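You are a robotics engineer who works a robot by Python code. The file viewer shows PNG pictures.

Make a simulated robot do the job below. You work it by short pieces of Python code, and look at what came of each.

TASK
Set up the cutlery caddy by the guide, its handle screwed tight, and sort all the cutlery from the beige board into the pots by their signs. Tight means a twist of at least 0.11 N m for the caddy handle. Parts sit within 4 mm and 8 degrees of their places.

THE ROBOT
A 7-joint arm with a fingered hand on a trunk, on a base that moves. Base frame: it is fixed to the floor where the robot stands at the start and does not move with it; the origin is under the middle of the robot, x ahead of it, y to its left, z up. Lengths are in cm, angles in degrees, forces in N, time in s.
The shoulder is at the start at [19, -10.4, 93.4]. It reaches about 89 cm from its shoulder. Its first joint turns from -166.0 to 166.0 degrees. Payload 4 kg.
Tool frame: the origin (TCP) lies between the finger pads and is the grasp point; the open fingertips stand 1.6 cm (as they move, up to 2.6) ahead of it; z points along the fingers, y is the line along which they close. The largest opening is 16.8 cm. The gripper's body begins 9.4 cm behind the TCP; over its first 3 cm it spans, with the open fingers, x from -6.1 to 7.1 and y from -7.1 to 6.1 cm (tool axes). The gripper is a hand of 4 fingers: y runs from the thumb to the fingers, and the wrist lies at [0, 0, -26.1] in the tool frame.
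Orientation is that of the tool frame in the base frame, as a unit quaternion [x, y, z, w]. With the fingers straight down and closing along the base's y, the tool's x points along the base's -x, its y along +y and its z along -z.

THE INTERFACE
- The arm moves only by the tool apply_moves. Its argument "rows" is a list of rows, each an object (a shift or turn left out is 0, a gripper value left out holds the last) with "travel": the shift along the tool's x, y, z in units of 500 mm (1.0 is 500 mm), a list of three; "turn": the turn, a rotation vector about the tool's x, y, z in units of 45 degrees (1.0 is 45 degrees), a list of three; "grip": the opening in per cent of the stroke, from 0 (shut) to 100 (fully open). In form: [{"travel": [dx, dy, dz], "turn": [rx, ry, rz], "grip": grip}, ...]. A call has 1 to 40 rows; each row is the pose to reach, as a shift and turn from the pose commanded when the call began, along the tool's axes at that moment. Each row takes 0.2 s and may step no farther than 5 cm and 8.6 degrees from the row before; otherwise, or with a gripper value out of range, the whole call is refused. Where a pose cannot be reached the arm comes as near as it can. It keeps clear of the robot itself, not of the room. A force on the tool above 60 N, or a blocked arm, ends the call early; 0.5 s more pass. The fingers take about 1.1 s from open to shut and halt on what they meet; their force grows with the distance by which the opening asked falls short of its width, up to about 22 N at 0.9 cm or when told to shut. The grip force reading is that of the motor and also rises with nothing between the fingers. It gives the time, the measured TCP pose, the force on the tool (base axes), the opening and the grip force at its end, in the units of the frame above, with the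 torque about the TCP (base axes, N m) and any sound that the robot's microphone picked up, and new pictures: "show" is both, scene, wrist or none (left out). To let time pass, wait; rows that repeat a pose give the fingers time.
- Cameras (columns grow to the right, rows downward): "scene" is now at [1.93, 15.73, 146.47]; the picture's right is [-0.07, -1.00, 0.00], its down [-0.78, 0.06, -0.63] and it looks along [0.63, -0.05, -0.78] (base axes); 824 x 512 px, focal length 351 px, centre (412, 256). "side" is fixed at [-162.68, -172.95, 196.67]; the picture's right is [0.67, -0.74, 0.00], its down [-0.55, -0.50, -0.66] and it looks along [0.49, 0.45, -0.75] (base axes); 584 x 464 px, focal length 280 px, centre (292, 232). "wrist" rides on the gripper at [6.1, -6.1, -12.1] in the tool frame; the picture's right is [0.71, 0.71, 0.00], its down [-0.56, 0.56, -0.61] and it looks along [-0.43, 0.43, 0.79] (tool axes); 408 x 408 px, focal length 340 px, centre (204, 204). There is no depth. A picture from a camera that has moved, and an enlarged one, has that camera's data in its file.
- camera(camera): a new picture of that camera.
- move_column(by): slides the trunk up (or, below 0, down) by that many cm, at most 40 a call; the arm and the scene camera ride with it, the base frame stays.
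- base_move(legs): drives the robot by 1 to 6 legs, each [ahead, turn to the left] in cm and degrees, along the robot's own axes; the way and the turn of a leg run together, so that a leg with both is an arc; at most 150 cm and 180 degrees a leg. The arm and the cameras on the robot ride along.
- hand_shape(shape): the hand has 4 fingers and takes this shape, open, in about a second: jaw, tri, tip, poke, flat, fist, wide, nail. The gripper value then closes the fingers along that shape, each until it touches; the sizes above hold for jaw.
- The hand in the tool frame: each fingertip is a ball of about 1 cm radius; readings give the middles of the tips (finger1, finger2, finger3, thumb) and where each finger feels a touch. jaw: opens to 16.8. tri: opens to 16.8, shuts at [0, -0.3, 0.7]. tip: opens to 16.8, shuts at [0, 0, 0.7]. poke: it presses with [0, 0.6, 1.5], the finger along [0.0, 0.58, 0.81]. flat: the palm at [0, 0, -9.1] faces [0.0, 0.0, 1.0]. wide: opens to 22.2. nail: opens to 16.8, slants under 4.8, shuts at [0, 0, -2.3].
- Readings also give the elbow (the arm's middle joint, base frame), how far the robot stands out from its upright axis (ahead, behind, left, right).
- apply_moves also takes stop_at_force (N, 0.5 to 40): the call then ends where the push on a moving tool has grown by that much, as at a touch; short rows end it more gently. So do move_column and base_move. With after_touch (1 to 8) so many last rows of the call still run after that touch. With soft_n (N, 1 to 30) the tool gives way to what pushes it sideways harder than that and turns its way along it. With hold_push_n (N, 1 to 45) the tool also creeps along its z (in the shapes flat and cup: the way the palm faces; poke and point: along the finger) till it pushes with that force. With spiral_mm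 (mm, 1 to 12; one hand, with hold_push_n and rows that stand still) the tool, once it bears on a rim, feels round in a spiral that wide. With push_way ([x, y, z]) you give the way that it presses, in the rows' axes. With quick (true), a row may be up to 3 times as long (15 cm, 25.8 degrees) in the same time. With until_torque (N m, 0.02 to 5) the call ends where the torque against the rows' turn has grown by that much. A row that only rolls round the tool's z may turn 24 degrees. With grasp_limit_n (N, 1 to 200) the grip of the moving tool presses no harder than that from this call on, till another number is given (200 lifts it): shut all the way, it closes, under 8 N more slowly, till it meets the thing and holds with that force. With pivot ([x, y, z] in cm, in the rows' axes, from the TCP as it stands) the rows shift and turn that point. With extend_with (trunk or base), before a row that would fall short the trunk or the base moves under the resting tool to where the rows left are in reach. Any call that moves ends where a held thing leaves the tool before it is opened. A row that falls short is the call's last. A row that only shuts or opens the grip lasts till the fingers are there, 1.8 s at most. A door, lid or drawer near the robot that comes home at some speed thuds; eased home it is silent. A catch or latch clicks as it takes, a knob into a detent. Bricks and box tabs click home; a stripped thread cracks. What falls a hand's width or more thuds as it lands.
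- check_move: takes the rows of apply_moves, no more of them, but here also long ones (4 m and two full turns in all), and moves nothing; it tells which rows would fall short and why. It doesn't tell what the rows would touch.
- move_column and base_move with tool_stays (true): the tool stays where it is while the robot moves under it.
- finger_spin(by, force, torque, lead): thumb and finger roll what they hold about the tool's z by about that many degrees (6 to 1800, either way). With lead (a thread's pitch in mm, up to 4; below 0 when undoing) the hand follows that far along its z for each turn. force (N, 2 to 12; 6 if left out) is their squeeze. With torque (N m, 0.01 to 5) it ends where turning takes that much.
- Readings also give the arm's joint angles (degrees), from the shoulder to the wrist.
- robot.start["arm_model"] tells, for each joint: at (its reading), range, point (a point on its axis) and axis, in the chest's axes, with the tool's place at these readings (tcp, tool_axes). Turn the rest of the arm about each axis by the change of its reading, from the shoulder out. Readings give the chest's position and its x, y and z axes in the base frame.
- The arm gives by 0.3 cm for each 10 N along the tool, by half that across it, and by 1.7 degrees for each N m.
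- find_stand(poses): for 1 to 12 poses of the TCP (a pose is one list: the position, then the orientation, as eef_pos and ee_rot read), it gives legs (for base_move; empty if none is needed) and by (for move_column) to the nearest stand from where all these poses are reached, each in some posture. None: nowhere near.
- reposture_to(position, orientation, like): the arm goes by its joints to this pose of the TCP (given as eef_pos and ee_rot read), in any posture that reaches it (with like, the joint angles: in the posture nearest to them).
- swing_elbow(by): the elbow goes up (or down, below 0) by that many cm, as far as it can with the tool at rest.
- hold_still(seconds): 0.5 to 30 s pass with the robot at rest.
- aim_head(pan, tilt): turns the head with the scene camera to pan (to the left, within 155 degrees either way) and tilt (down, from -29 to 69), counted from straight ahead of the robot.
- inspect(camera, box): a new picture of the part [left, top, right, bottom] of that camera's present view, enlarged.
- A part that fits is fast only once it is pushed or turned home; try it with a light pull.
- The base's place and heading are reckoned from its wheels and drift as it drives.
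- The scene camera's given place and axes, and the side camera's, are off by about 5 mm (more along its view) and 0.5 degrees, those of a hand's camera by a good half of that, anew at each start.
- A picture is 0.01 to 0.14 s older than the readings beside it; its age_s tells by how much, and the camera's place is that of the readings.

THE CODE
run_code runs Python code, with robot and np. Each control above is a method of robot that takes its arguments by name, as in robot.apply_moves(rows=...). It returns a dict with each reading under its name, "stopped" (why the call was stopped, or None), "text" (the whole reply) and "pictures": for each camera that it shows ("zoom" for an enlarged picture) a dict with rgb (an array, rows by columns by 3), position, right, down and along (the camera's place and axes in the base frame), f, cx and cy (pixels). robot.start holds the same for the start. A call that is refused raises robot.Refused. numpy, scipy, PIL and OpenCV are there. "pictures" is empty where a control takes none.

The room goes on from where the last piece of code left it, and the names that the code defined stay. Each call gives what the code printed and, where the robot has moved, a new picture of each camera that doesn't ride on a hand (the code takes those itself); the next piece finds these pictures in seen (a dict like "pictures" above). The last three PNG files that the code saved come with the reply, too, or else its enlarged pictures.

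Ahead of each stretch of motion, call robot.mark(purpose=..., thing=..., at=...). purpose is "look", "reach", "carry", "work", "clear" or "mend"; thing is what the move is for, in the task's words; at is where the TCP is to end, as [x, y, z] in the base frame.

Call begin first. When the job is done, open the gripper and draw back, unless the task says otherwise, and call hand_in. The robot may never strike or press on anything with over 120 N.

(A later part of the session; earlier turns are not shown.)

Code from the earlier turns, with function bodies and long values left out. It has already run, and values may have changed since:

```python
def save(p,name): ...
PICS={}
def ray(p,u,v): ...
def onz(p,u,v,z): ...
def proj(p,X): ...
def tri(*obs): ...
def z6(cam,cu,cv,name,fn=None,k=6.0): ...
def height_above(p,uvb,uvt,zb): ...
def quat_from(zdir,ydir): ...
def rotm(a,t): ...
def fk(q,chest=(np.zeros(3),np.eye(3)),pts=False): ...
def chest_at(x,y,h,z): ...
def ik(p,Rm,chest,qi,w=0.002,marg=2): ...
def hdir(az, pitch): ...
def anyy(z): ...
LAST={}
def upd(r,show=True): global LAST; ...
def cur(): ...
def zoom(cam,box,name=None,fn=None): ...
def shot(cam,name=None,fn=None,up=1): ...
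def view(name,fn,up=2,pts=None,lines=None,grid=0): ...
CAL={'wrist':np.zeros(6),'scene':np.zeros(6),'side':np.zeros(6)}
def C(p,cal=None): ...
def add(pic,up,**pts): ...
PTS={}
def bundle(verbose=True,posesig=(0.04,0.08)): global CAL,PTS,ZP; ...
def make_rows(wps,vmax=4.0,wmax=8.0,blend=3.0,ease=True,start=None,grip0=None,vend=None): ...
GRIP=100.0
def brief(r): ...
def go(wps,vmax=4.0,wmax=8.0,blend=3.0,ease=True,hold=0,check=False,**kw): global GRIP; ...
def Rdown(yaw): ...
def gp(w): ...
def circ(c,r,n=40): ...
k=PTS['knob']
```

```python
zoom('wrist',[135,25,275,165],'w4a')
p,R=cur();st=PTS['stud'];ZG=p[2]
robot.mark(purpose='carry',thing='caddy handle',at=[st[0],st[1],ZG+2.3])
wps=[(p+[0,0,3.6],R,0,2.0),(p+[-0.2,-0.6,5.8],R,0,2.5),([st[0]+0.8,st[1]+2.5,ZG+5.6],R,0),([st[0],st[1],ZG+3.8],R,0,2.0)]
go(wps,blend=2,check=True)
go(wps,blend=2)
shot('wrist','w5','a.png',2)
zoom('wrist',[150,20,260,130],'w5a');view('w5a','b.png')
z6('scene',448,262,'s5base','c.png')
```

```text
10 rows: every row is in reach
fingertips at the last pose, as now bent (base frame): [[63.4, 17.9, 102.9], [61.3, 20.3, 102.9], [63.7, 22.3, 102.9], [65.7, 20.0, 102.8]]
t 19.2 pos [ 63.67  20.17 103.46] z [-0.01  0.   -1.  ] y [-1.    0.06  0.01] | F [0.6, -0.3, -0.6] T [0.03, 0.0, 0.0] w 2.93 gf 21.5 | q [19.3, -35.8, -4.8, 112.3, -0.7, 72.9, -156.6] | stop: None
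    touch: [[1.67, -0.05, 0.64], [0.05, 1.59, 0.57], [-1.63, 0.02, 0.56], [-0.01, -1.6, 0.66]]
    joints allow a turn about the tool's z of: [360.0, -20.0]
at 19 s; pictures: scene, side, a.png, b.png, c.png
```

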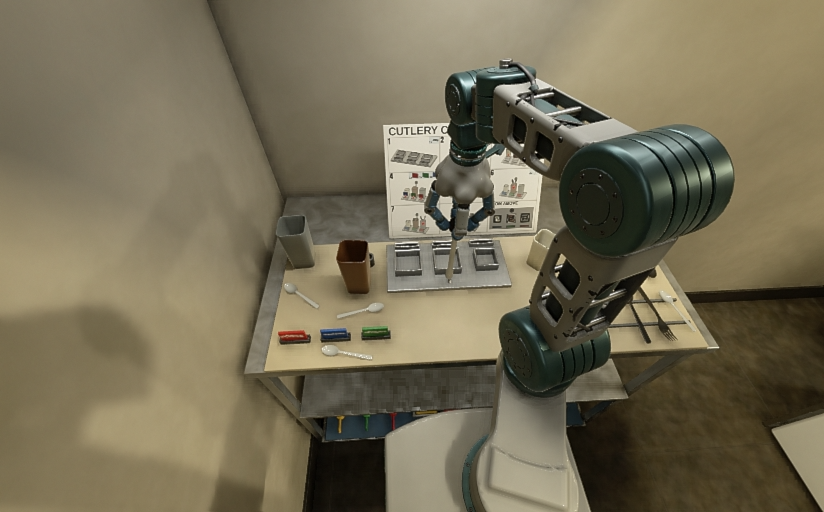

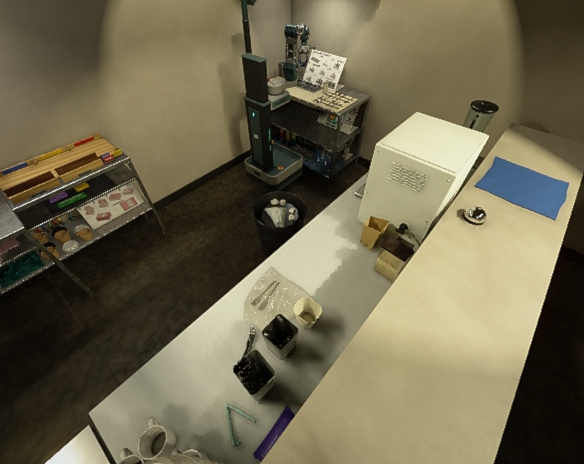

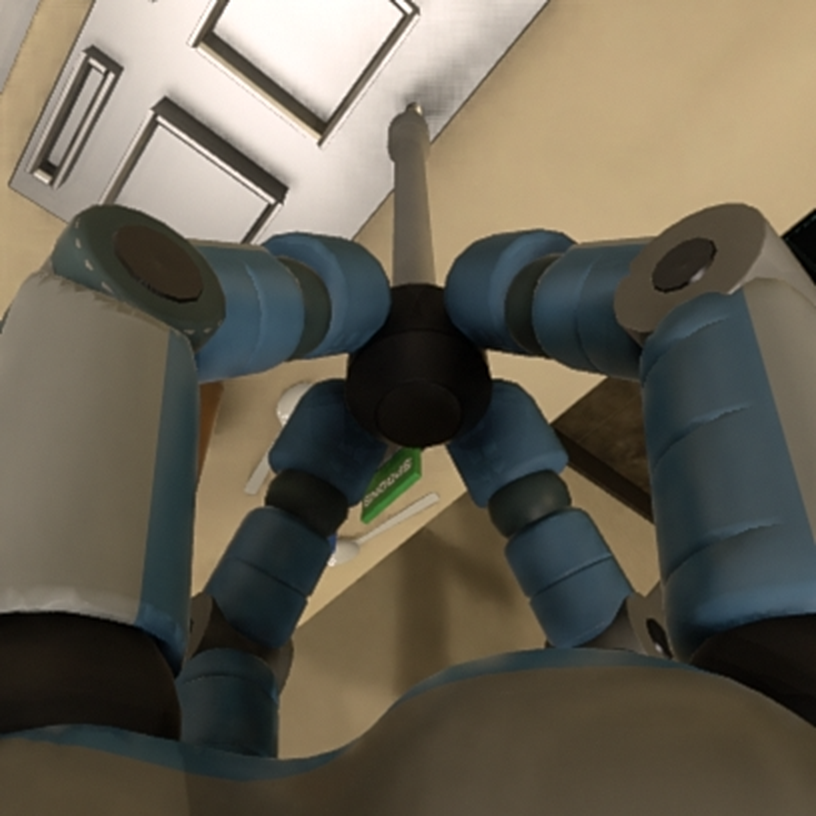

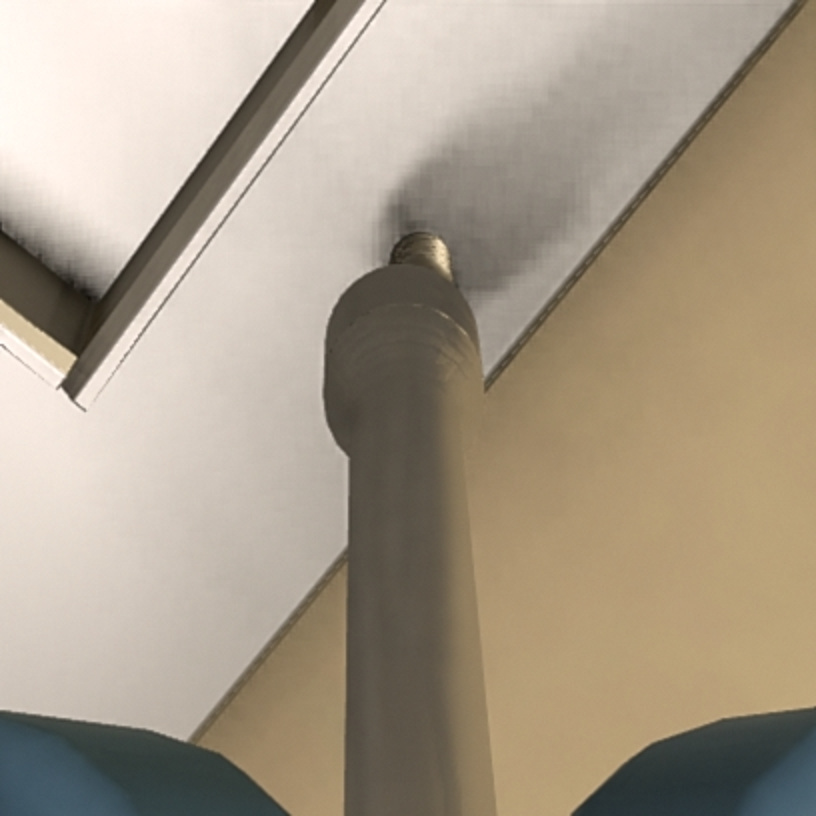

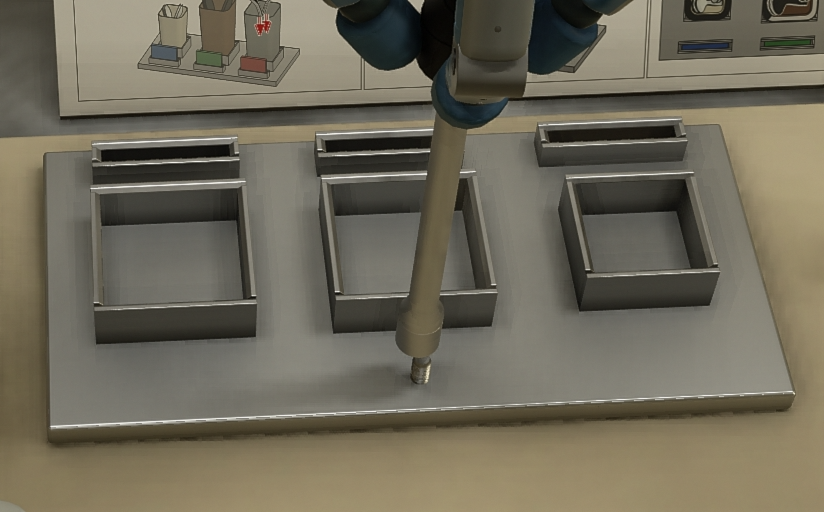

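```python
zoom('wrist',[0,0,150,150],'w5b');view('w5b','a.png')
zoom('wrist',[85,0,225,140],'w5c');view('w5c','b.png')
X,e=tri((C(PICS['w5a']),403/2,343/2),(C(PICS['s5base']),417.5,339.5));print(X,e,PTS['stud'])
print(onz(C(PICS['w5a']),421/2,261/2,ZP))
```

```text
[63.59 20.34 85.16] [0.1, 0.1] [63.66 20.11 83.8 ]
[63.54 19.93 82.58]
at 19 s; pictures: a.png, b.png
```

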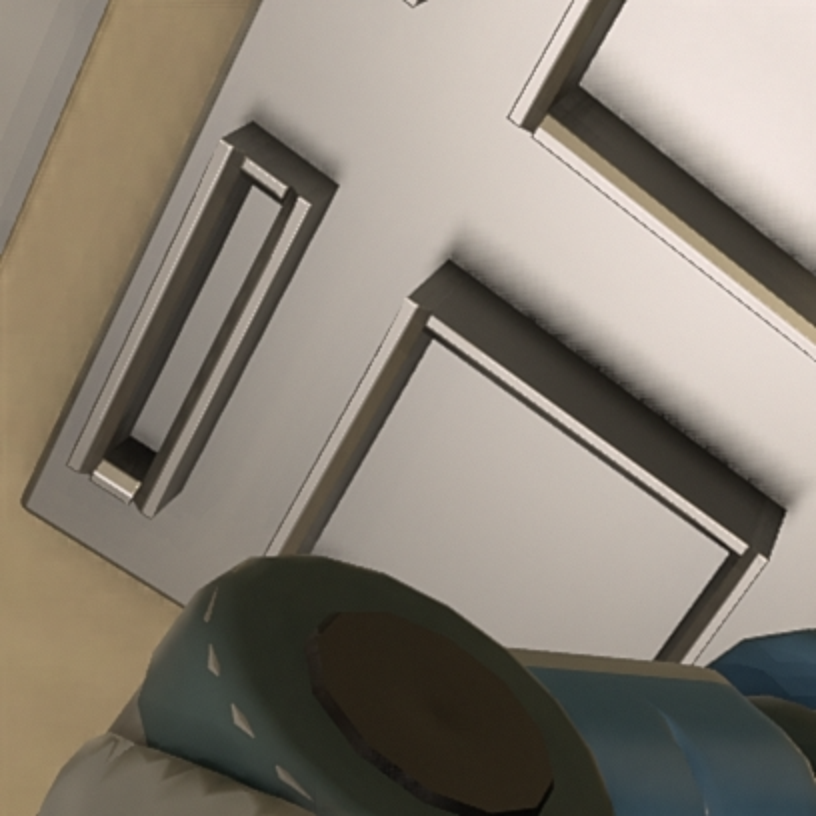

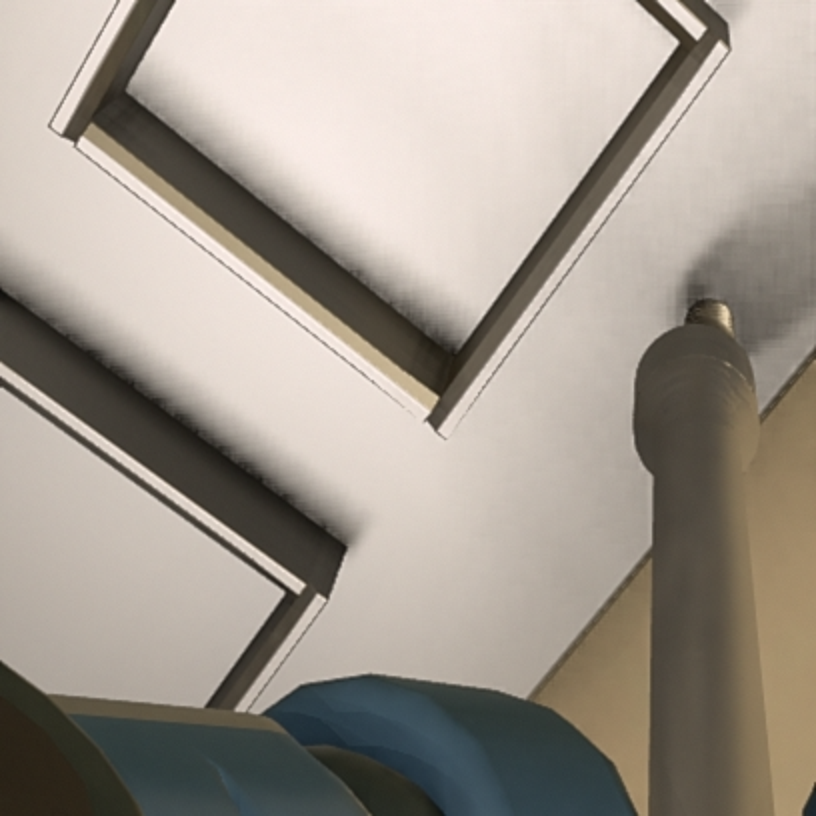

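```python
add('w5b',2,SLnr_p=(338,186),Lofr_p=(450,259),Lonr_p=(785,511),Mifl_p=(580,86),Pfl_p=(24,506))
add('w5c',2,Mifl_p=(127,93),Lonr_p=(347,546))
add('w5a',2,studb_p=(421,261),sleeve=(403,343))
add('w1a',2,studb_p=(659,151))
add('s5base',1,studb_p=(420,377),sleeve=(417.5,339.5),Monr_p=(492,325),Lonr_p=(256,337),Lonl_p=(96,343),Pnl_p=(50,429),Pnr_p=(794,394),Pfr_p=(720,125),SRnl_p=(539,166),SRnr_p=(683,161),Ronl_p=(580,310),Ronr_p=(711,304),Rifr_p=(677,211))
bundle()
s=PTS['sleeve']
view('w5a','a.png',lines=[circ(s,0.8),circ(s+[0,0,1.6],0.8),circ(PTS['studb_p'],0.35)])
view('s5base','b.png',up=1.5,lines=[circ(s,0.8),circ(s+[0,0,1.6],0.8),circ(PTS['studb_p'],0.35)])
print(cur()[0],cur()[1].as_matrix()[:,2]*100)
```

```text
wrist [ 0.   -0.05  0.15  0.11 -0.2  -0.02] scene [ 0.09 -0.16 -0.55 -0.21 -0.01 -0.07] ZP 82.36 +- 0.35
rms 0.64 []
Lifl_p [71.97 33.09 82.36] [0.1  0.09 0.35]
Lifr_p [72.06 27.14 82.36] [0.12 0.11 0.35]
Lofr_p [72.53 26.81 82.36] [0.1  0.1  0.35]
Lonl_p [65.66 33.33 82.36] [0.08 0.08 0.35]
Lonr_p [65.87 26.64 82.35] [0.08 0.08 0.35]
Mifl_p [72.22 23.17 82.36] [0.1  0.1  0.35]
Mifr_p [72.48 17.27 82.36] [0.11 0.12 0.35]
Monl_p [65.97 23.37 82.35] [0.09 0.09 0.35]
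Monr_p [66.16 16.68 82.36] [0.1  0.11 0.35]
Pfl_p [76.26 35.63 82.34] [0.11 0.1  0.35]
Pfr_p [77.05  5.06 82.36] [0.16 0.16 0.35]
Pnl_p [61.59 35.16 82.35] [0.07 0.08 0.35]
Pnr_p [62.36  4.73 82.36] [0.13 0.15 0.35]
Rifr_p [72.1   7.87 82.36] [0.14 0.14 0.35]
Ronl_p [66.86 12.89 82.36] [0.12 0.12 0.35]
Ronr_p [67.02  7.3  82.36] [0.13 0.14 0.35]
SLnl_p [74.26 33.44 82.36] [0.1  0.09 0.35]
SLnr_p [74.43 26.99 82.36] [0.1  0.1  0.35]
SMnl_p [74.57 23.51 82.36] [0.11 0.11 0.35]
SMnr_p [74.74 17.03 82.36] [0.12 0.12 0.35]
SRnl_p [74.85 13.58 82.36] [0.14 0.14 0.35]
SRnr_p [74.96  7.11 82.36] [0.15 0.15 0.35]
bL [49.77 49.1  85.51] [0.1  0.1  0.35]
bR [49.92 43.73 85.55] [0.09 0.08 0.34]
cup [70.87 40.13 84.17] [0.09 0.1  0.36]
gL [50.   40.22 85.56] [0.08 0.08 0.34]
gR [50.16 34.84 85.51] [0.08 0.08 0.34]
knob [ 70.81  40.15 100.65] [0.1  0.09 0.32]
rL [49.55 58.03 85.46] [0.12 0.13 0.35]
rR [49.66 52.67 85.59] [0.11 0.11 0.35]
sleeve [63.66 20.26 84.97] [0.09 0.1  0.35]
stud [63.68 19.98 83.61] [0.14 0.1  0.4 ]
studb_p [63.63 19.95 82.35] [0.09 0.09 0.35]
t1tip [64.6  60.72 81.68] [0.11 0.14 0.37]
t2end [55.29 46.88 81.35] [0.09 0.1  0.36]
t2tip [57.79 36.05 81.67] [0.07 0.08 0.35]
t3end [45.18 38.36 81.33] [0.09 0.09 0.35]
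t3tip [47.19 49.35 81.6 ] [0.1  0.11 0.36]
[ 63.67  20.17 103.46] [  -0.56    0.3  -100.  ]
at 19 s; pictures: a.png, b.png
```

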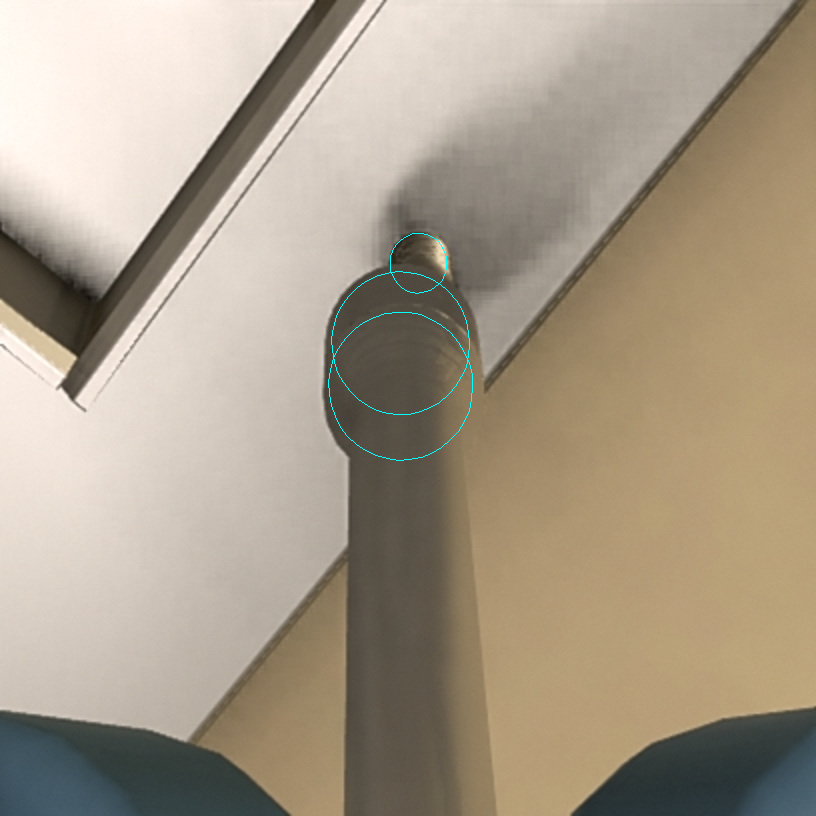

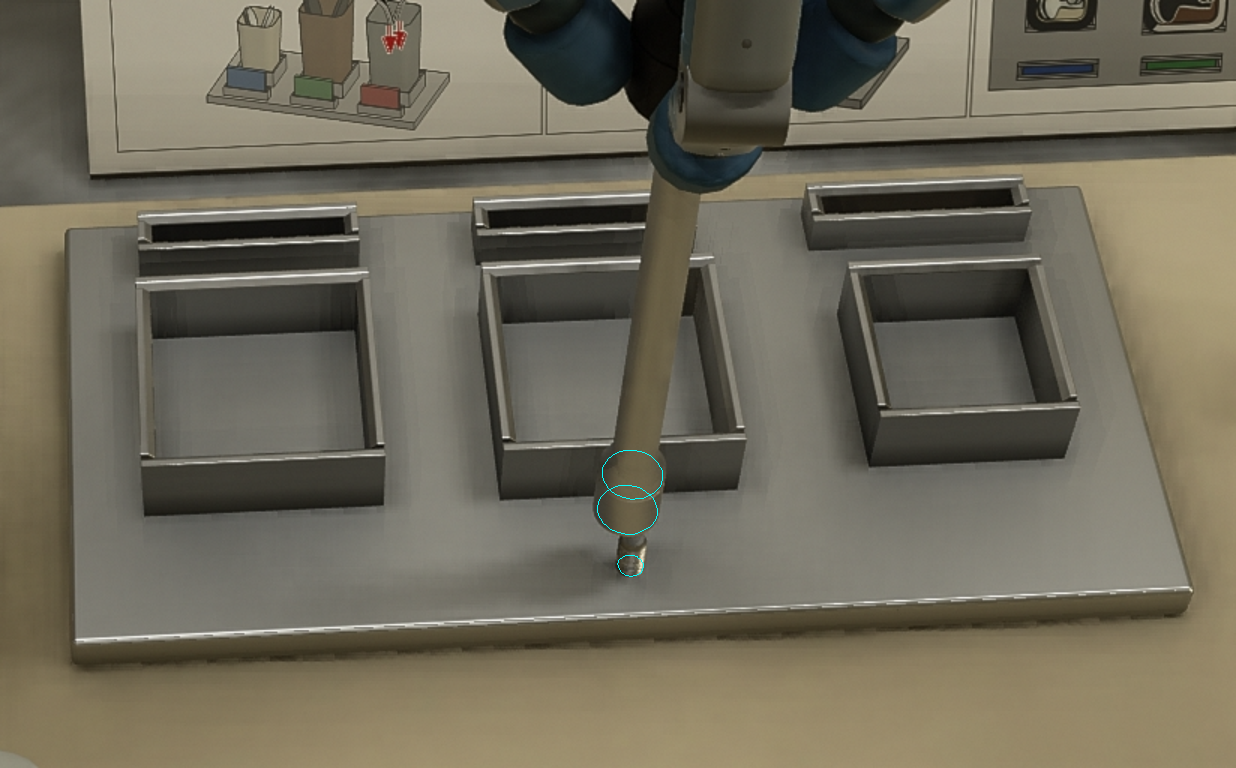

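```python
p,R=cur()
r=go([([63.63,19.95,p[2]-0.6],Rdown(86.3),0,0.5),([63.63,19.95,p[2]-2.5],Rdown(86.3),0,0.25)],blend=0,ease=False,stop_at_force=3)
zoom('wrist',[150,20,260,130],'w6a');view('w6a','b.png')
z6('scene',448,262,'s6base','c.png')
```

```text
t 20.8 pos [ 63.48  20.11 102.24] z [ 0.  0. -1.] y [-1.    0.06 -0.  ] | F [-0.5, 0.2, 0.5] T [-0.01, 0.0, 0.01] w 2.93 gf 21.9 | q [19.7, -36.4, -4.7, 114.8, 0.0, 69.8, -157.1] | stop: stopped in row 6: the force on the tool changed by as much as was asked; the commanded pose now lies on the row's line, as far along as the tool got
    touch: [[1.63, 0.0, 0.63], [0.04, 1.58, 0.57], [-1.6, 0.01, 0.63], [0.02, -1.59, 0.53]]
    joints allow a turn about the tool's z of: [360.0, -20.0]
    stopped in row 6: the force on the tool changed by as much as was asked; the commanded pose now lies on the row's line, as far along as the tool got
at 21 s; pictures: scene, side, b.png, c.png
```

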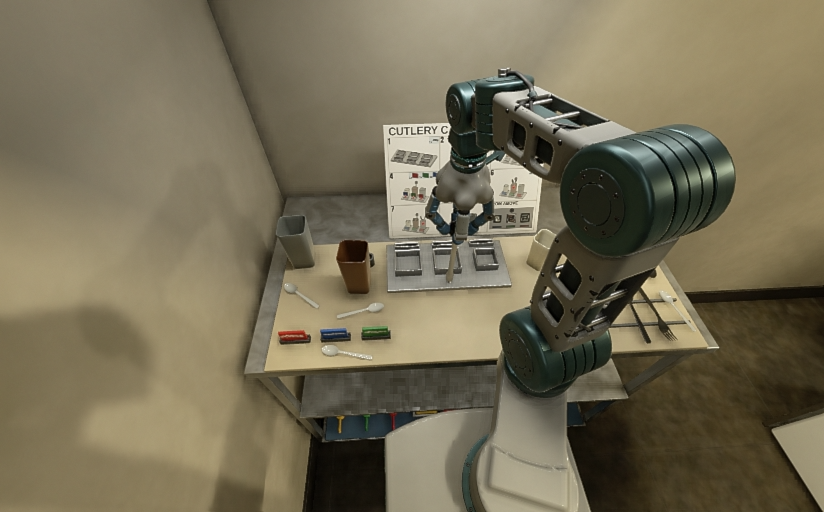

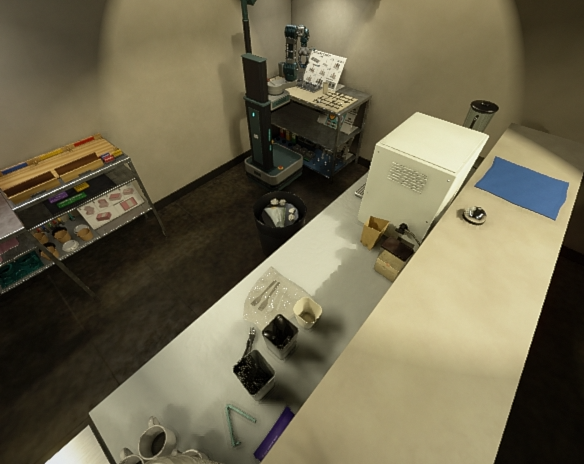

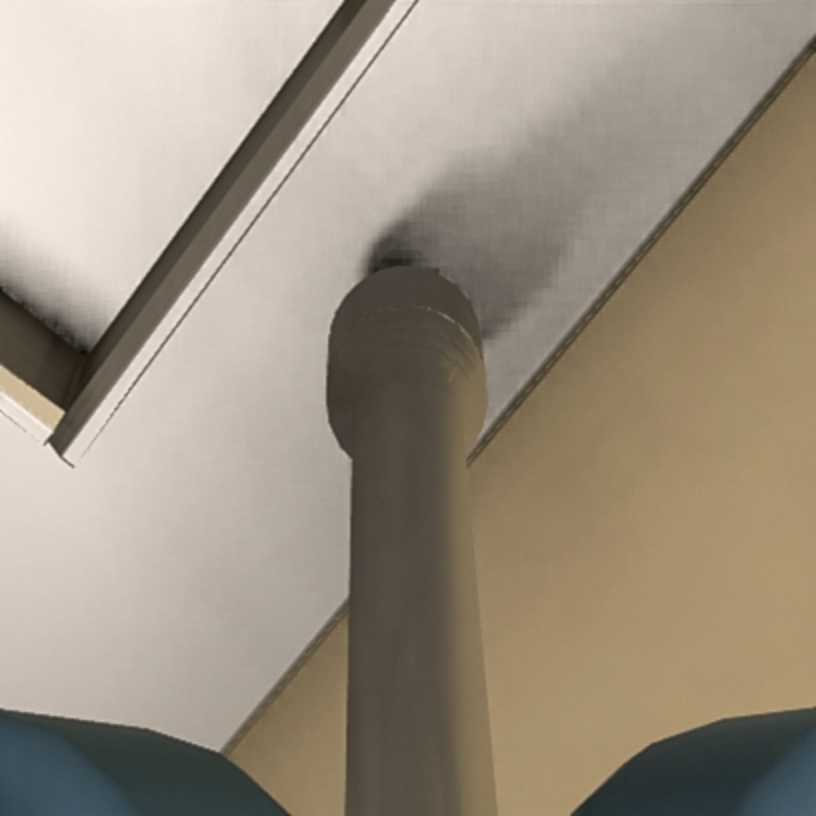

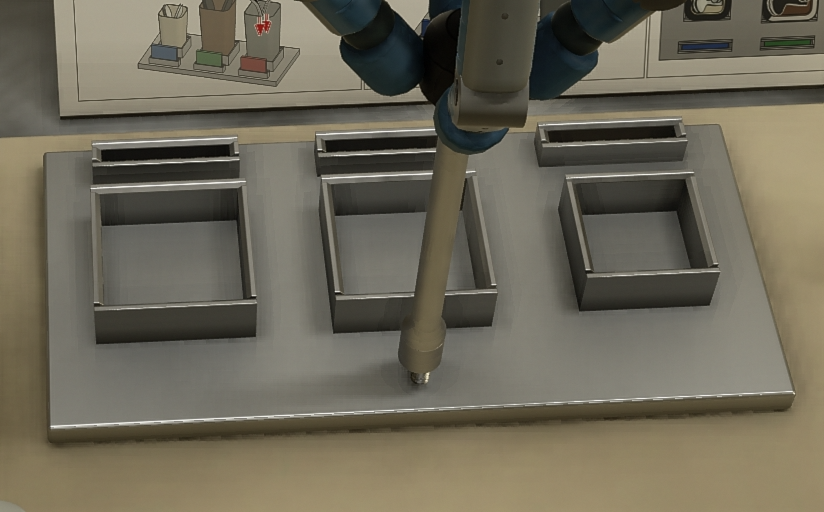

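```python
X,e=tri((C(PICS['w6a']),406/2,344/2),(C(PICS['s6base']),420.5,358));print(X,e,PTS['stud'],PTS['studb_p'])
print(onz(C(PICS['w6a']),88/2,355/2,ZP),onz(C(PICS['w5a']),98/2,300/2,ZP))
sb=np.array([63.65,19.96,83.7])
view('w6a','a.png',lines=[circ(sb,0.87),circ(sb+[0,0,1.6],0.87),circ(PTS['studb_p'],0.37)])
z6('scene',449,279,'s6z',k=18)
view('s6z','b.png',up=1,lines=[circ(sb,0.87),circ(sb+[0,0,1.6],0.87),circ(PTS['studb_p'],0.37)])
```

```text
[63.62 19.99 83.67] [0.08, 0.08] [63.68 19.98 83.61] [63.63 19.95 82.35]
[66.18 22.83 82.36] [66.36 22.9  82.36]
at 21 s; pictures: a.png, b.png
```

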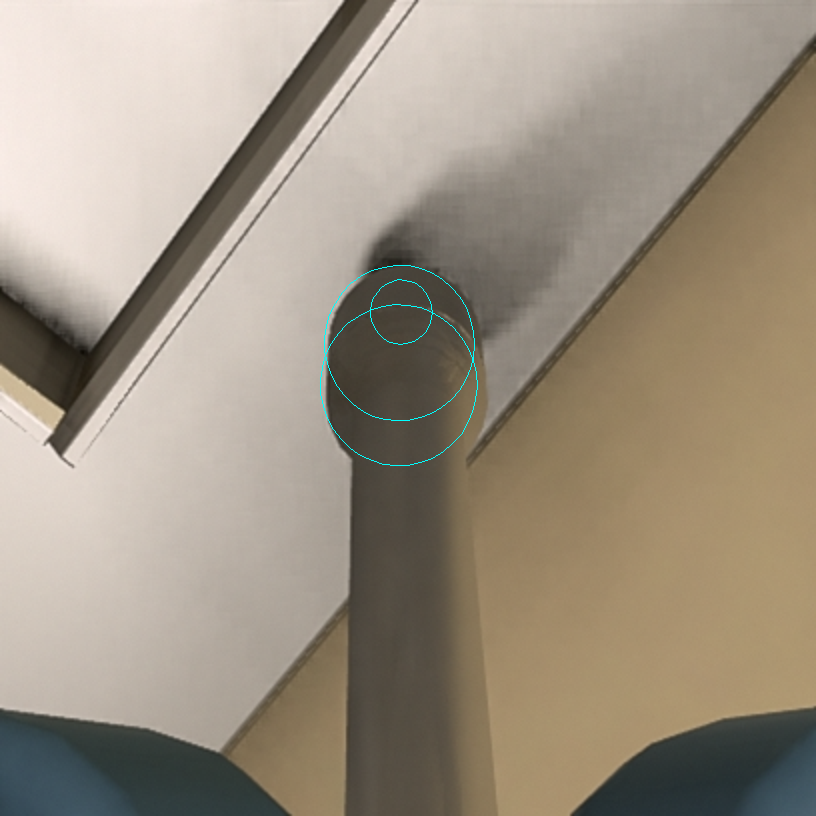

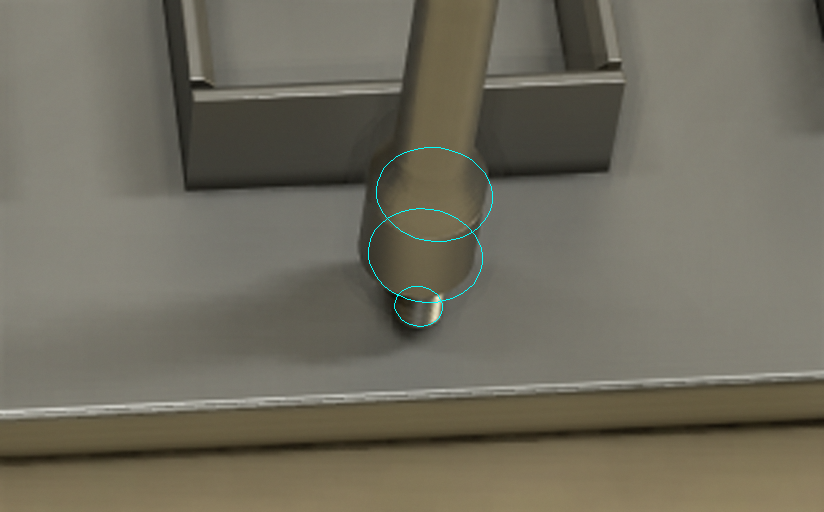

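```python
robot.mark(purpose='work',thing='caddy handle',at=[63.63,19.96,101.2])
def roll(total,step=20,g=0,**kw):
    n=int(np.ceil(abs(total)/step));a=np.linspace(0,total,n+1)[1:]
    rows=[dict(turn=[0,0,float(x/45)],grip=float(g)) for x in a]
    r=robot.apply_moves(rows=rows,**kw);upd(r,False);brief(r);return r
r=roll(315,step=17.5,hold_push_n=4,until_torque=0.08)
z6('scene',449,279,'s7z','a.png',k=12)
zoom('wrist',[130,0,280,150],'w7a');view('w7a','b.png')
```

```text
t 24.9 pos [ 63.43  20.02 101.13] z [ 0. -0. -1.] y [-0.76 -0.65 -0.  ] | F [-0.3, 3.3, 1.9] T [0.02, 0.02, 0.03] w 2.94 gf 21.8 | q [-25.2, 33.6, -4.7, 116.9, -0.2, 67.8, 133.5] | stop: None
    touch: [[1.6, 0.01, 0.56], [0.0, 1.6, 0.62], [-1.64, 0.06, 0.58], [-0.02, -1.6, 0.61]]
    joints allow a turn about the tool's z of: [40.0, -330.0]
at 25 s; pictures: scene, side, a.png, b.png
```

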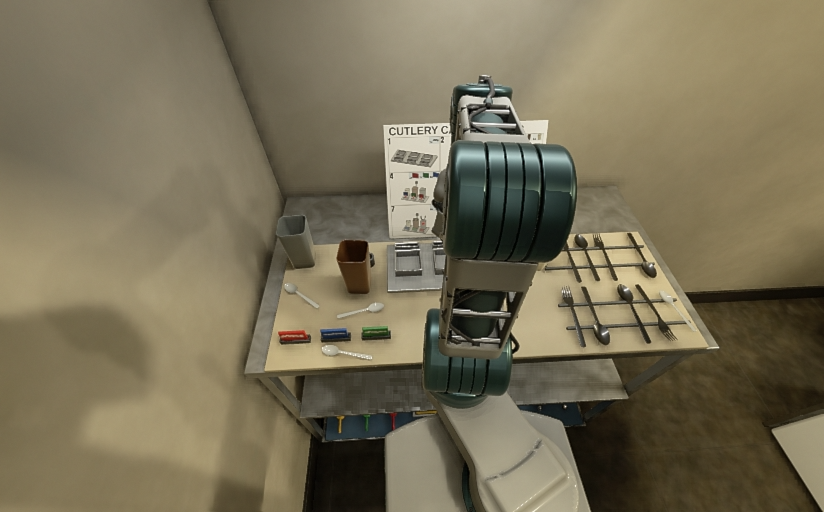

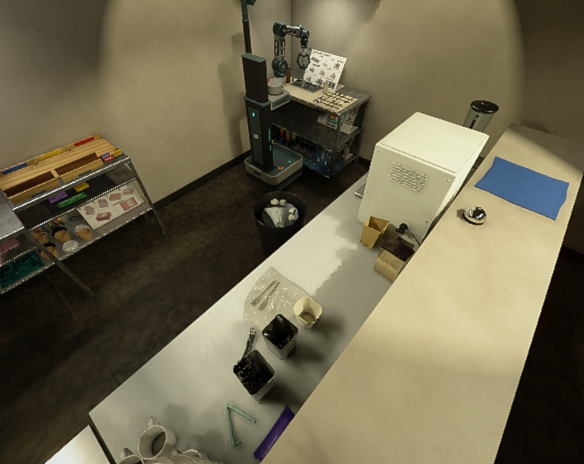

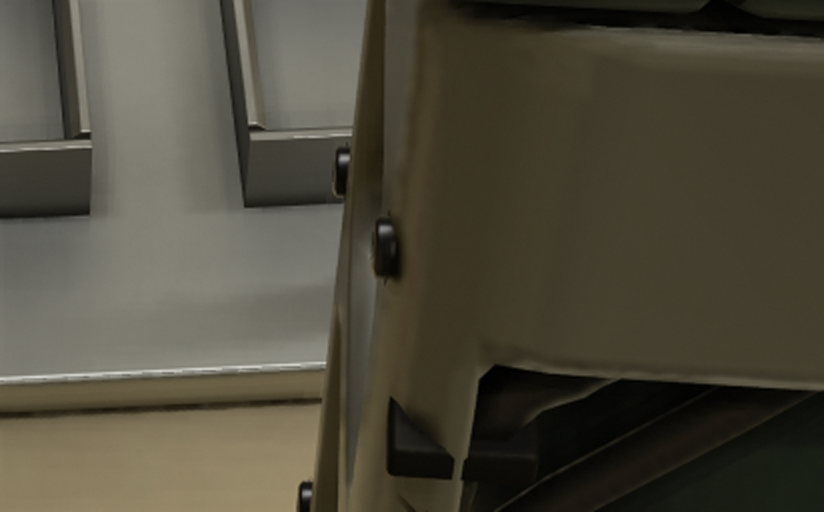

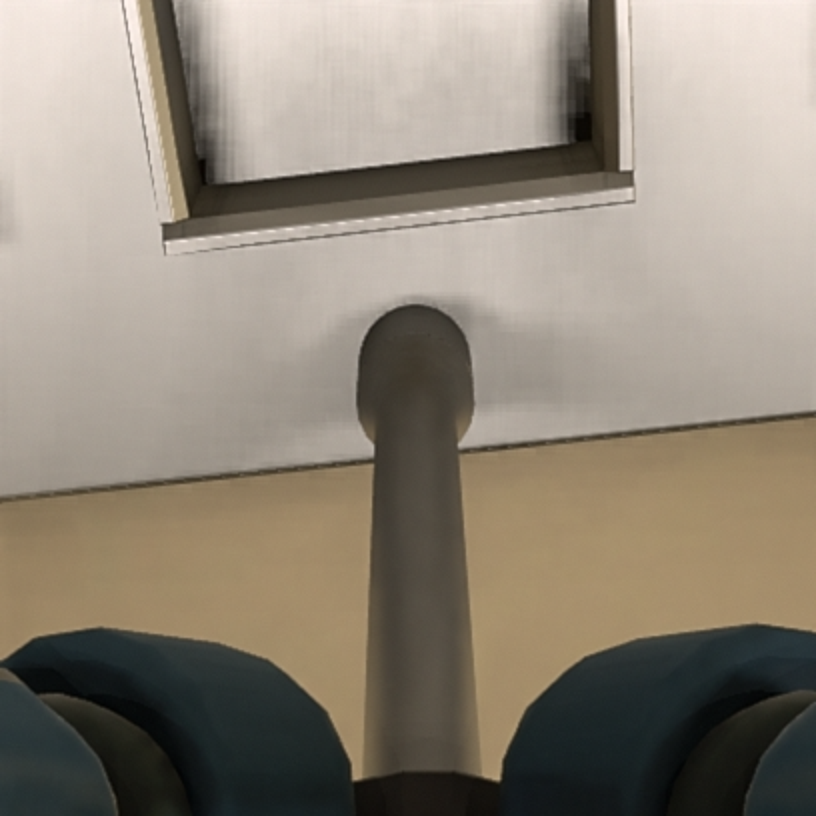

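```python
p,R=cur()
sh=(R.inv().apply([0.03,0.08,0.03])/50).tolist()
g=gp(4.6)
rows=[dict(grip=g)]+[dict(travel=sh,turn=[0,0,float(-a/45)],grip=g) for a in [6]+list(np.linspace(28,270,12))]+[dict(travel=sh,turn=[0,0,-6.0],grip=0)]
print(robot.check_move(rows=rows)['text'])
r=robot.apply_moves(rows=rows);upd(r,False);brief(r);GRIP=0
shot('wrist','w8','a.png',2)
```

```text
every row is in reach
fingertips at the last pose, as now bent (base frame): [[61.9, 18.5, 100.4], [62.1, 21.6, 100.4], [65.2, 21.4, 100.4], [65.0, 18.3, 100.4]]
t 30.4 pos [ 63.53  20.07 100.98] z [ 0. -0. -1.] y [-0.66  0.75 -0.  ] | F [-0.3, 1.4, 0.1] T [0.05, -0.01, -0.01] w 3.08 gf 17.5 | q [14.2, -28.5, -5.7, 118.3, 0.3, 67.4, -114.7] | stop: None
    touch: [[1.73, 0.05, 0.64], [0.04, 1.61, 0.62], [-1.44, 0.02, 0.62], [0.06, -1.63, 0.51]]
    joints allow a turn about the tool's z of: [310.0, -60.0]
at 30 s; pictures: scene, side, a.png
```

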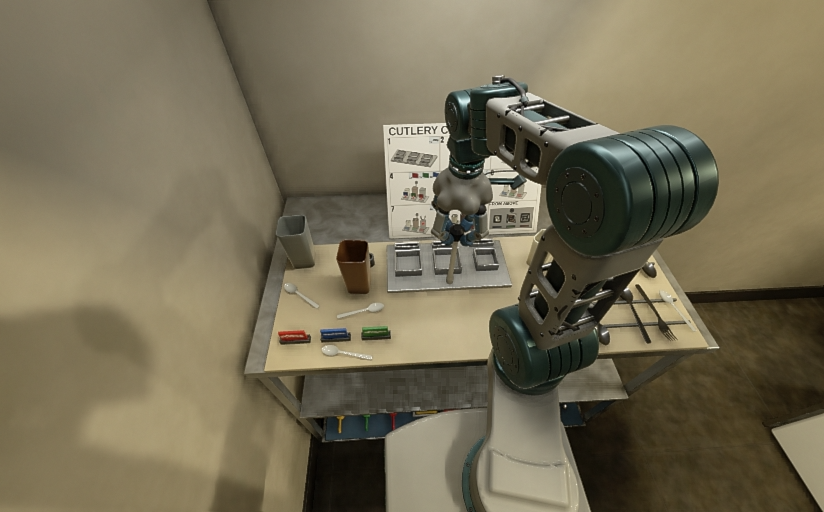

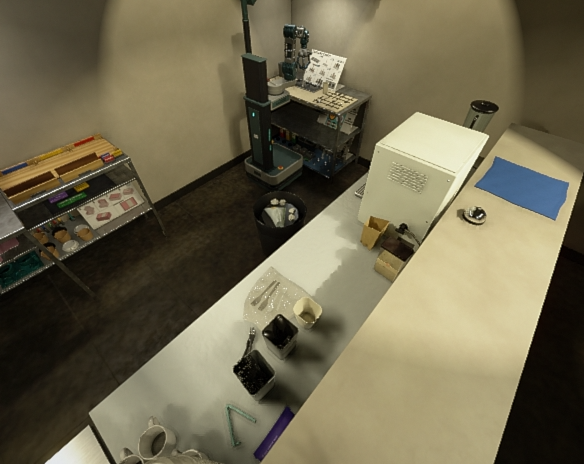

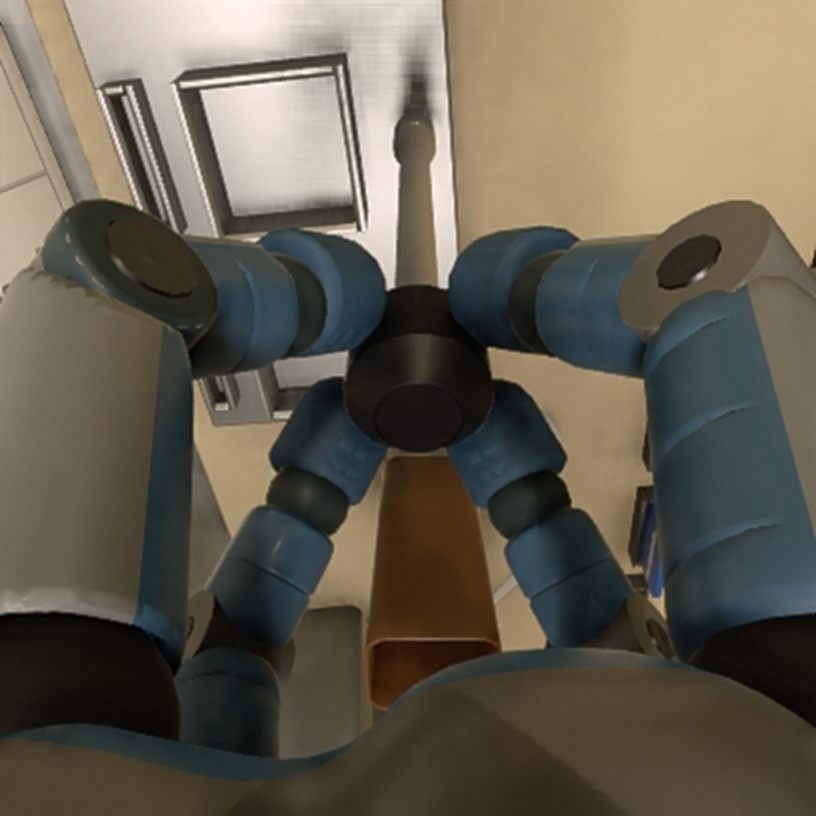

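```python
z6('scene',449,279,'s8z',k=14)
sb=np.array([63.62,19.99,ZP])
view('s8z','a.png',up=1,lines=[circ(sb,0.87)])
zoom('wrist',[40,10,230,200],'w8a');view('w8a','b.png')
z6('scene',448,262,'s8base','c.png')
```

```text
at 30 s; pictures: a.png, b.png, c.png
```

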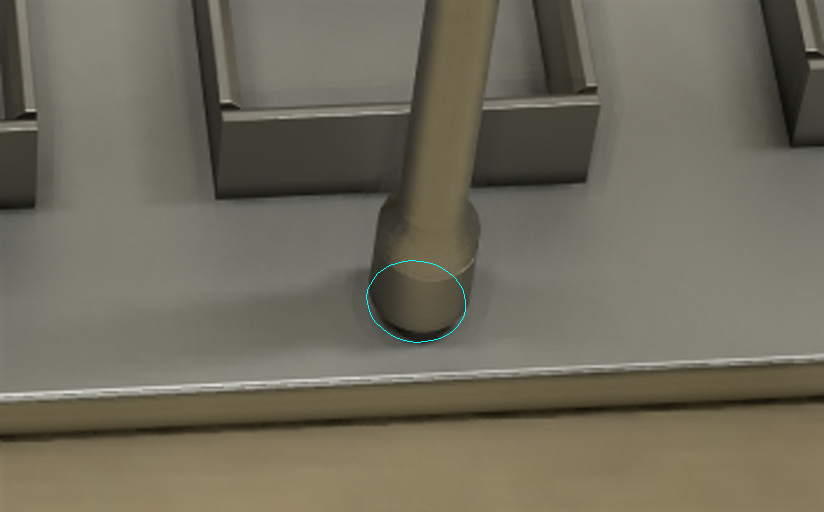

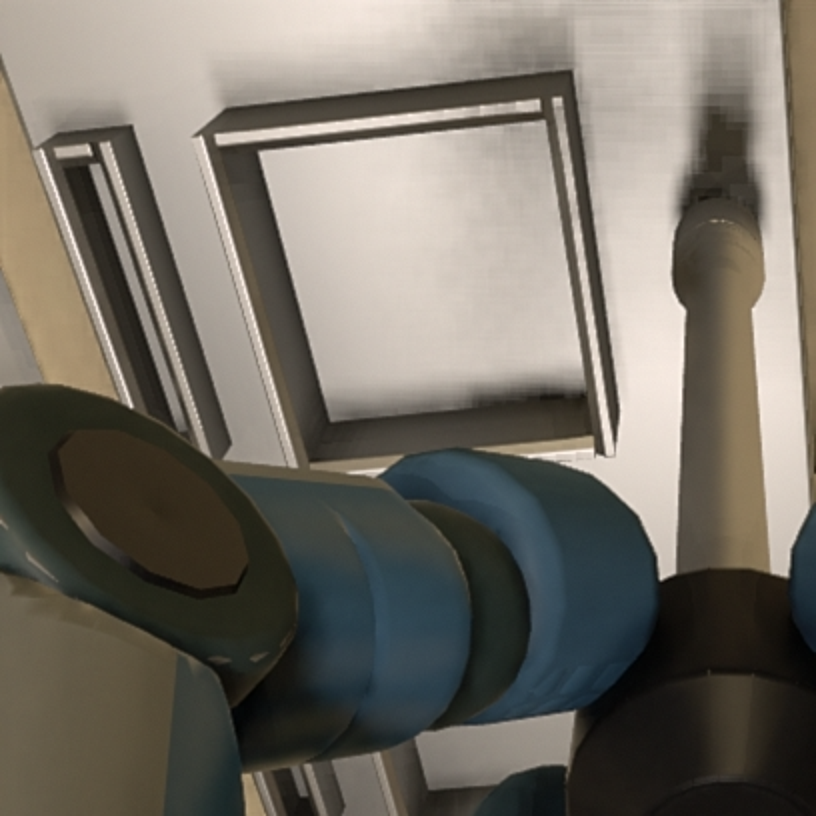

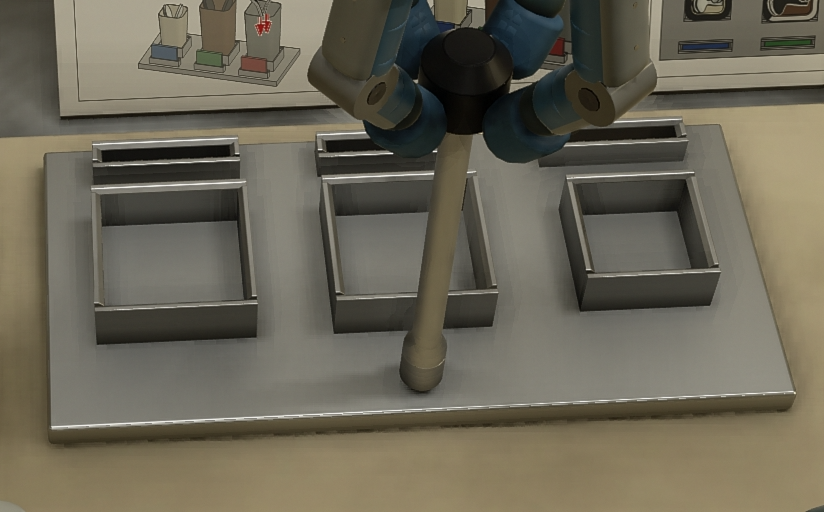

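```python
add('w8a',2,Monr_p=(572,70),Mofr_p=(225,107),Mifl_p=(329,422),SMnr_p=(133,125),SMnl_p=(231,445),Monl_p=(620,414))
r=roll(280,step=8,hold_push_n=3,until_torque=0.08)
```

```text
t 37.9 pos [ 63.38  20.08 100.74] z [-0.  0. -1.] y [-0.86 -0.51  0.  ] | F [-3.0, 0.5, 3.3] T [0.0, -0.02, 0.0] w 3.14 gf 21.9 | q [-26.3, 35.1, -4.0, 116.8, -0.3, 67.3, 143.3] | stop: None
    touch: [[1.58, -0.06, 0.62], [-0.01, 1.53, 0.47], [-1.43, -0.06, 0.62], [0.01, -1.54, 0.52]]
    joints allow a turn about the tool's z of: [30.0, -340.0]
at 38 s; pictures: scene, side
```

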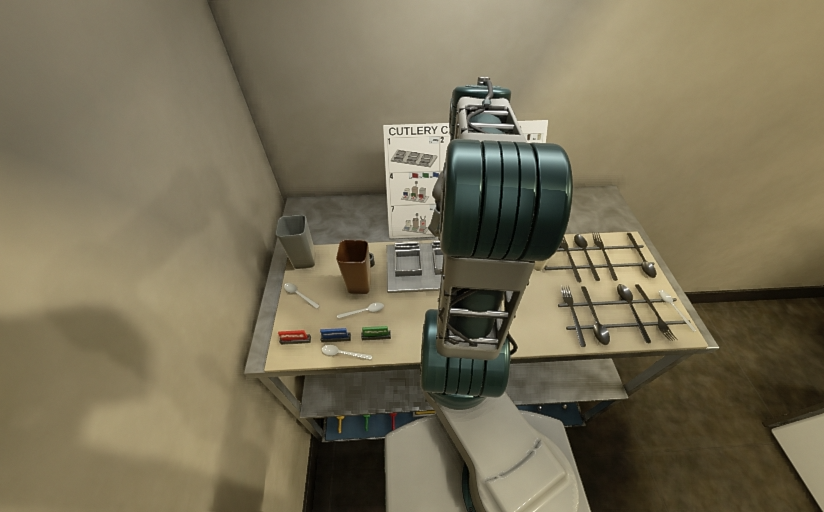

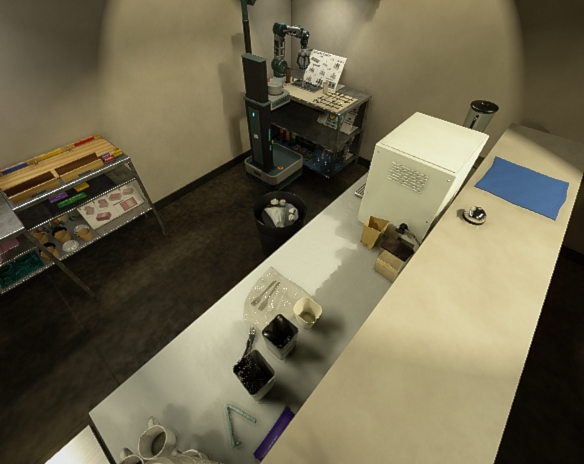

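```python
zoom('wrist',[100,0,300,200],'w9a')
p,R=cur()
sh=(R.inv().apply([-0.03,0.02,0.08])/50).tolist()
g=gp(4.6)
rows=[dict(grip=g)]+[dict(travel=sh,turn=[0,0,float(-a/45)],grip=g) for a in [6]+list(np.linspace(28,280,12))]+[dict(travel=sh,turn=[0,0,-280/45],grip=0)]
r=robot.apply_moves(rows=rows);upd(r,False);brief(r);GRIP=0
z6('scene',449,279,'s9z',k=14)
view('s9z','a.png',up=1,lines=[circ(sb,0.87)])
view('w9a','b.png')
```

```text
t 44.5 pos [ 63.51  19.93 100.76] z [-0.  0. -1.] y [-0.66  0.75  0.  ] | F [-0.5, 0.3, -0.3] T [0.03, 0.02, 0.04] w 3.03 gf 22.3 | q [14.4, -28.7, -5.4, 118.4, 0.1, 67.2, -114.3] | stop: None
    touch: [[1.56, 0.05, 0.66], [-0.14, 1.52, 0.6], [-1.67, -0.18, 0.6], [0.01, -1.64, 0.5]]
    joints allow a turn about the tool's z of: [310.0, -60.0]
at 44 s; pictures: scene, side, a.png, b.png
```

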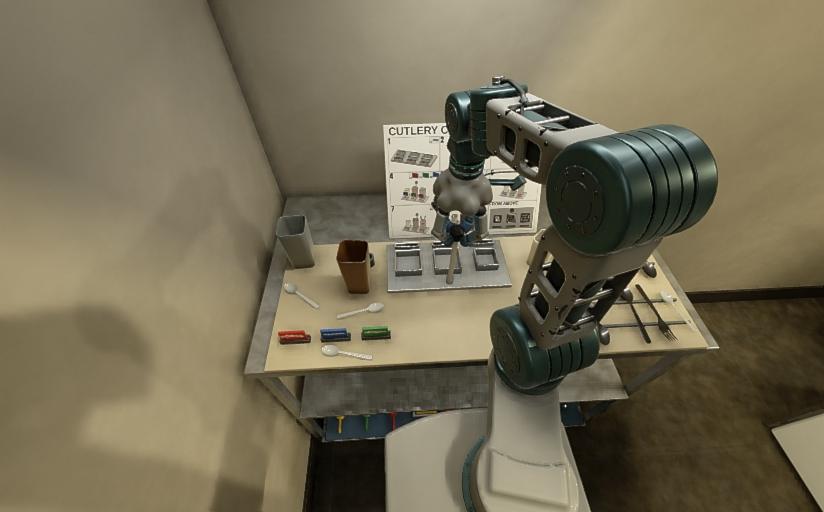

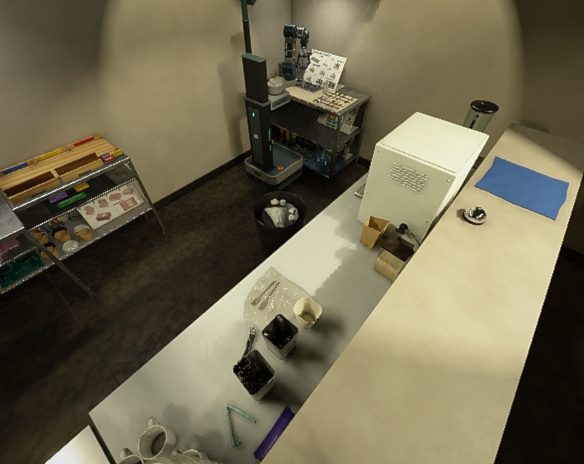

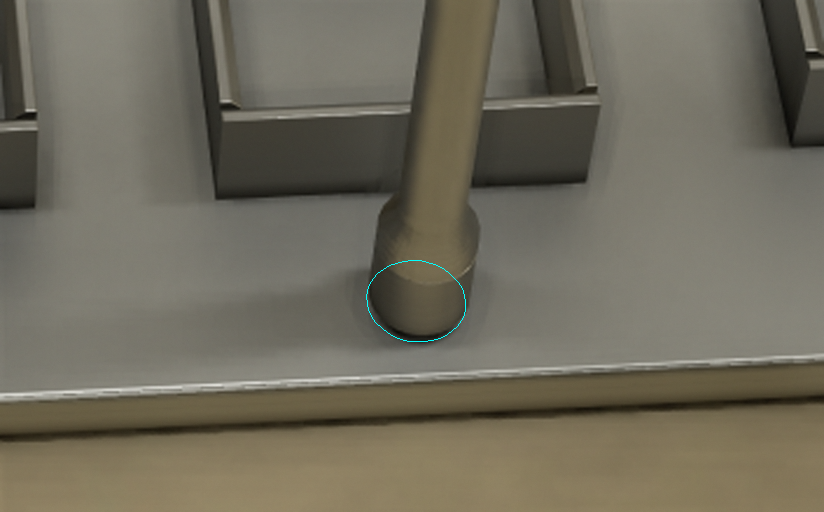

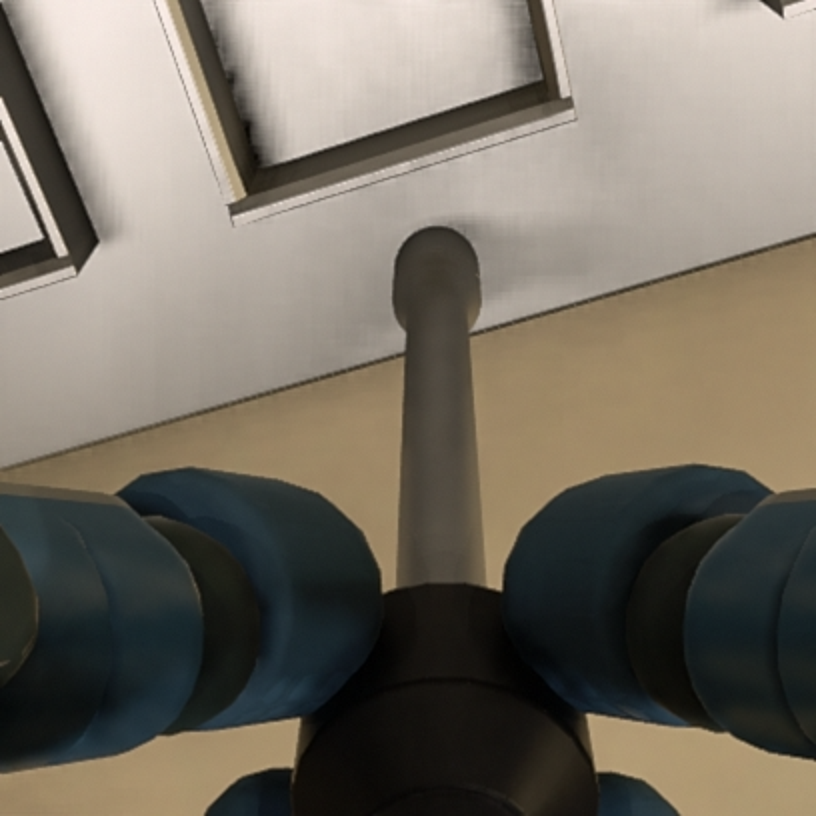

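```python
add('w9a',2,Lonr_p=(97,241))
r=roll(288,step=8,hold_push_n=3,until_torque=0.08)
```

```text
t 52.0 pos [ 63.46  19.96 100.5 ] z [ 0. -0. -1.] y [-0.92 -0.39 -0.  ] | F [0.2, -0.9, 3.7] T [-0.03, 0.03, 0.01] w 3.04 gf 22.2 | q [-27.3, 36.2, -3.7, 117.0, 0.3, 66.7, 150.4] | stop: None
    touch: [[1.6, -0.04, 0.51], [-0.06, 1.5, 0.6], [-1.57, 0.01, 0.56], [0.01, -1.59, 0.46]]
    joints allow a turn about the tool's z of: [20.0, -350.0]
at 52 s; pictures: scene, side
```

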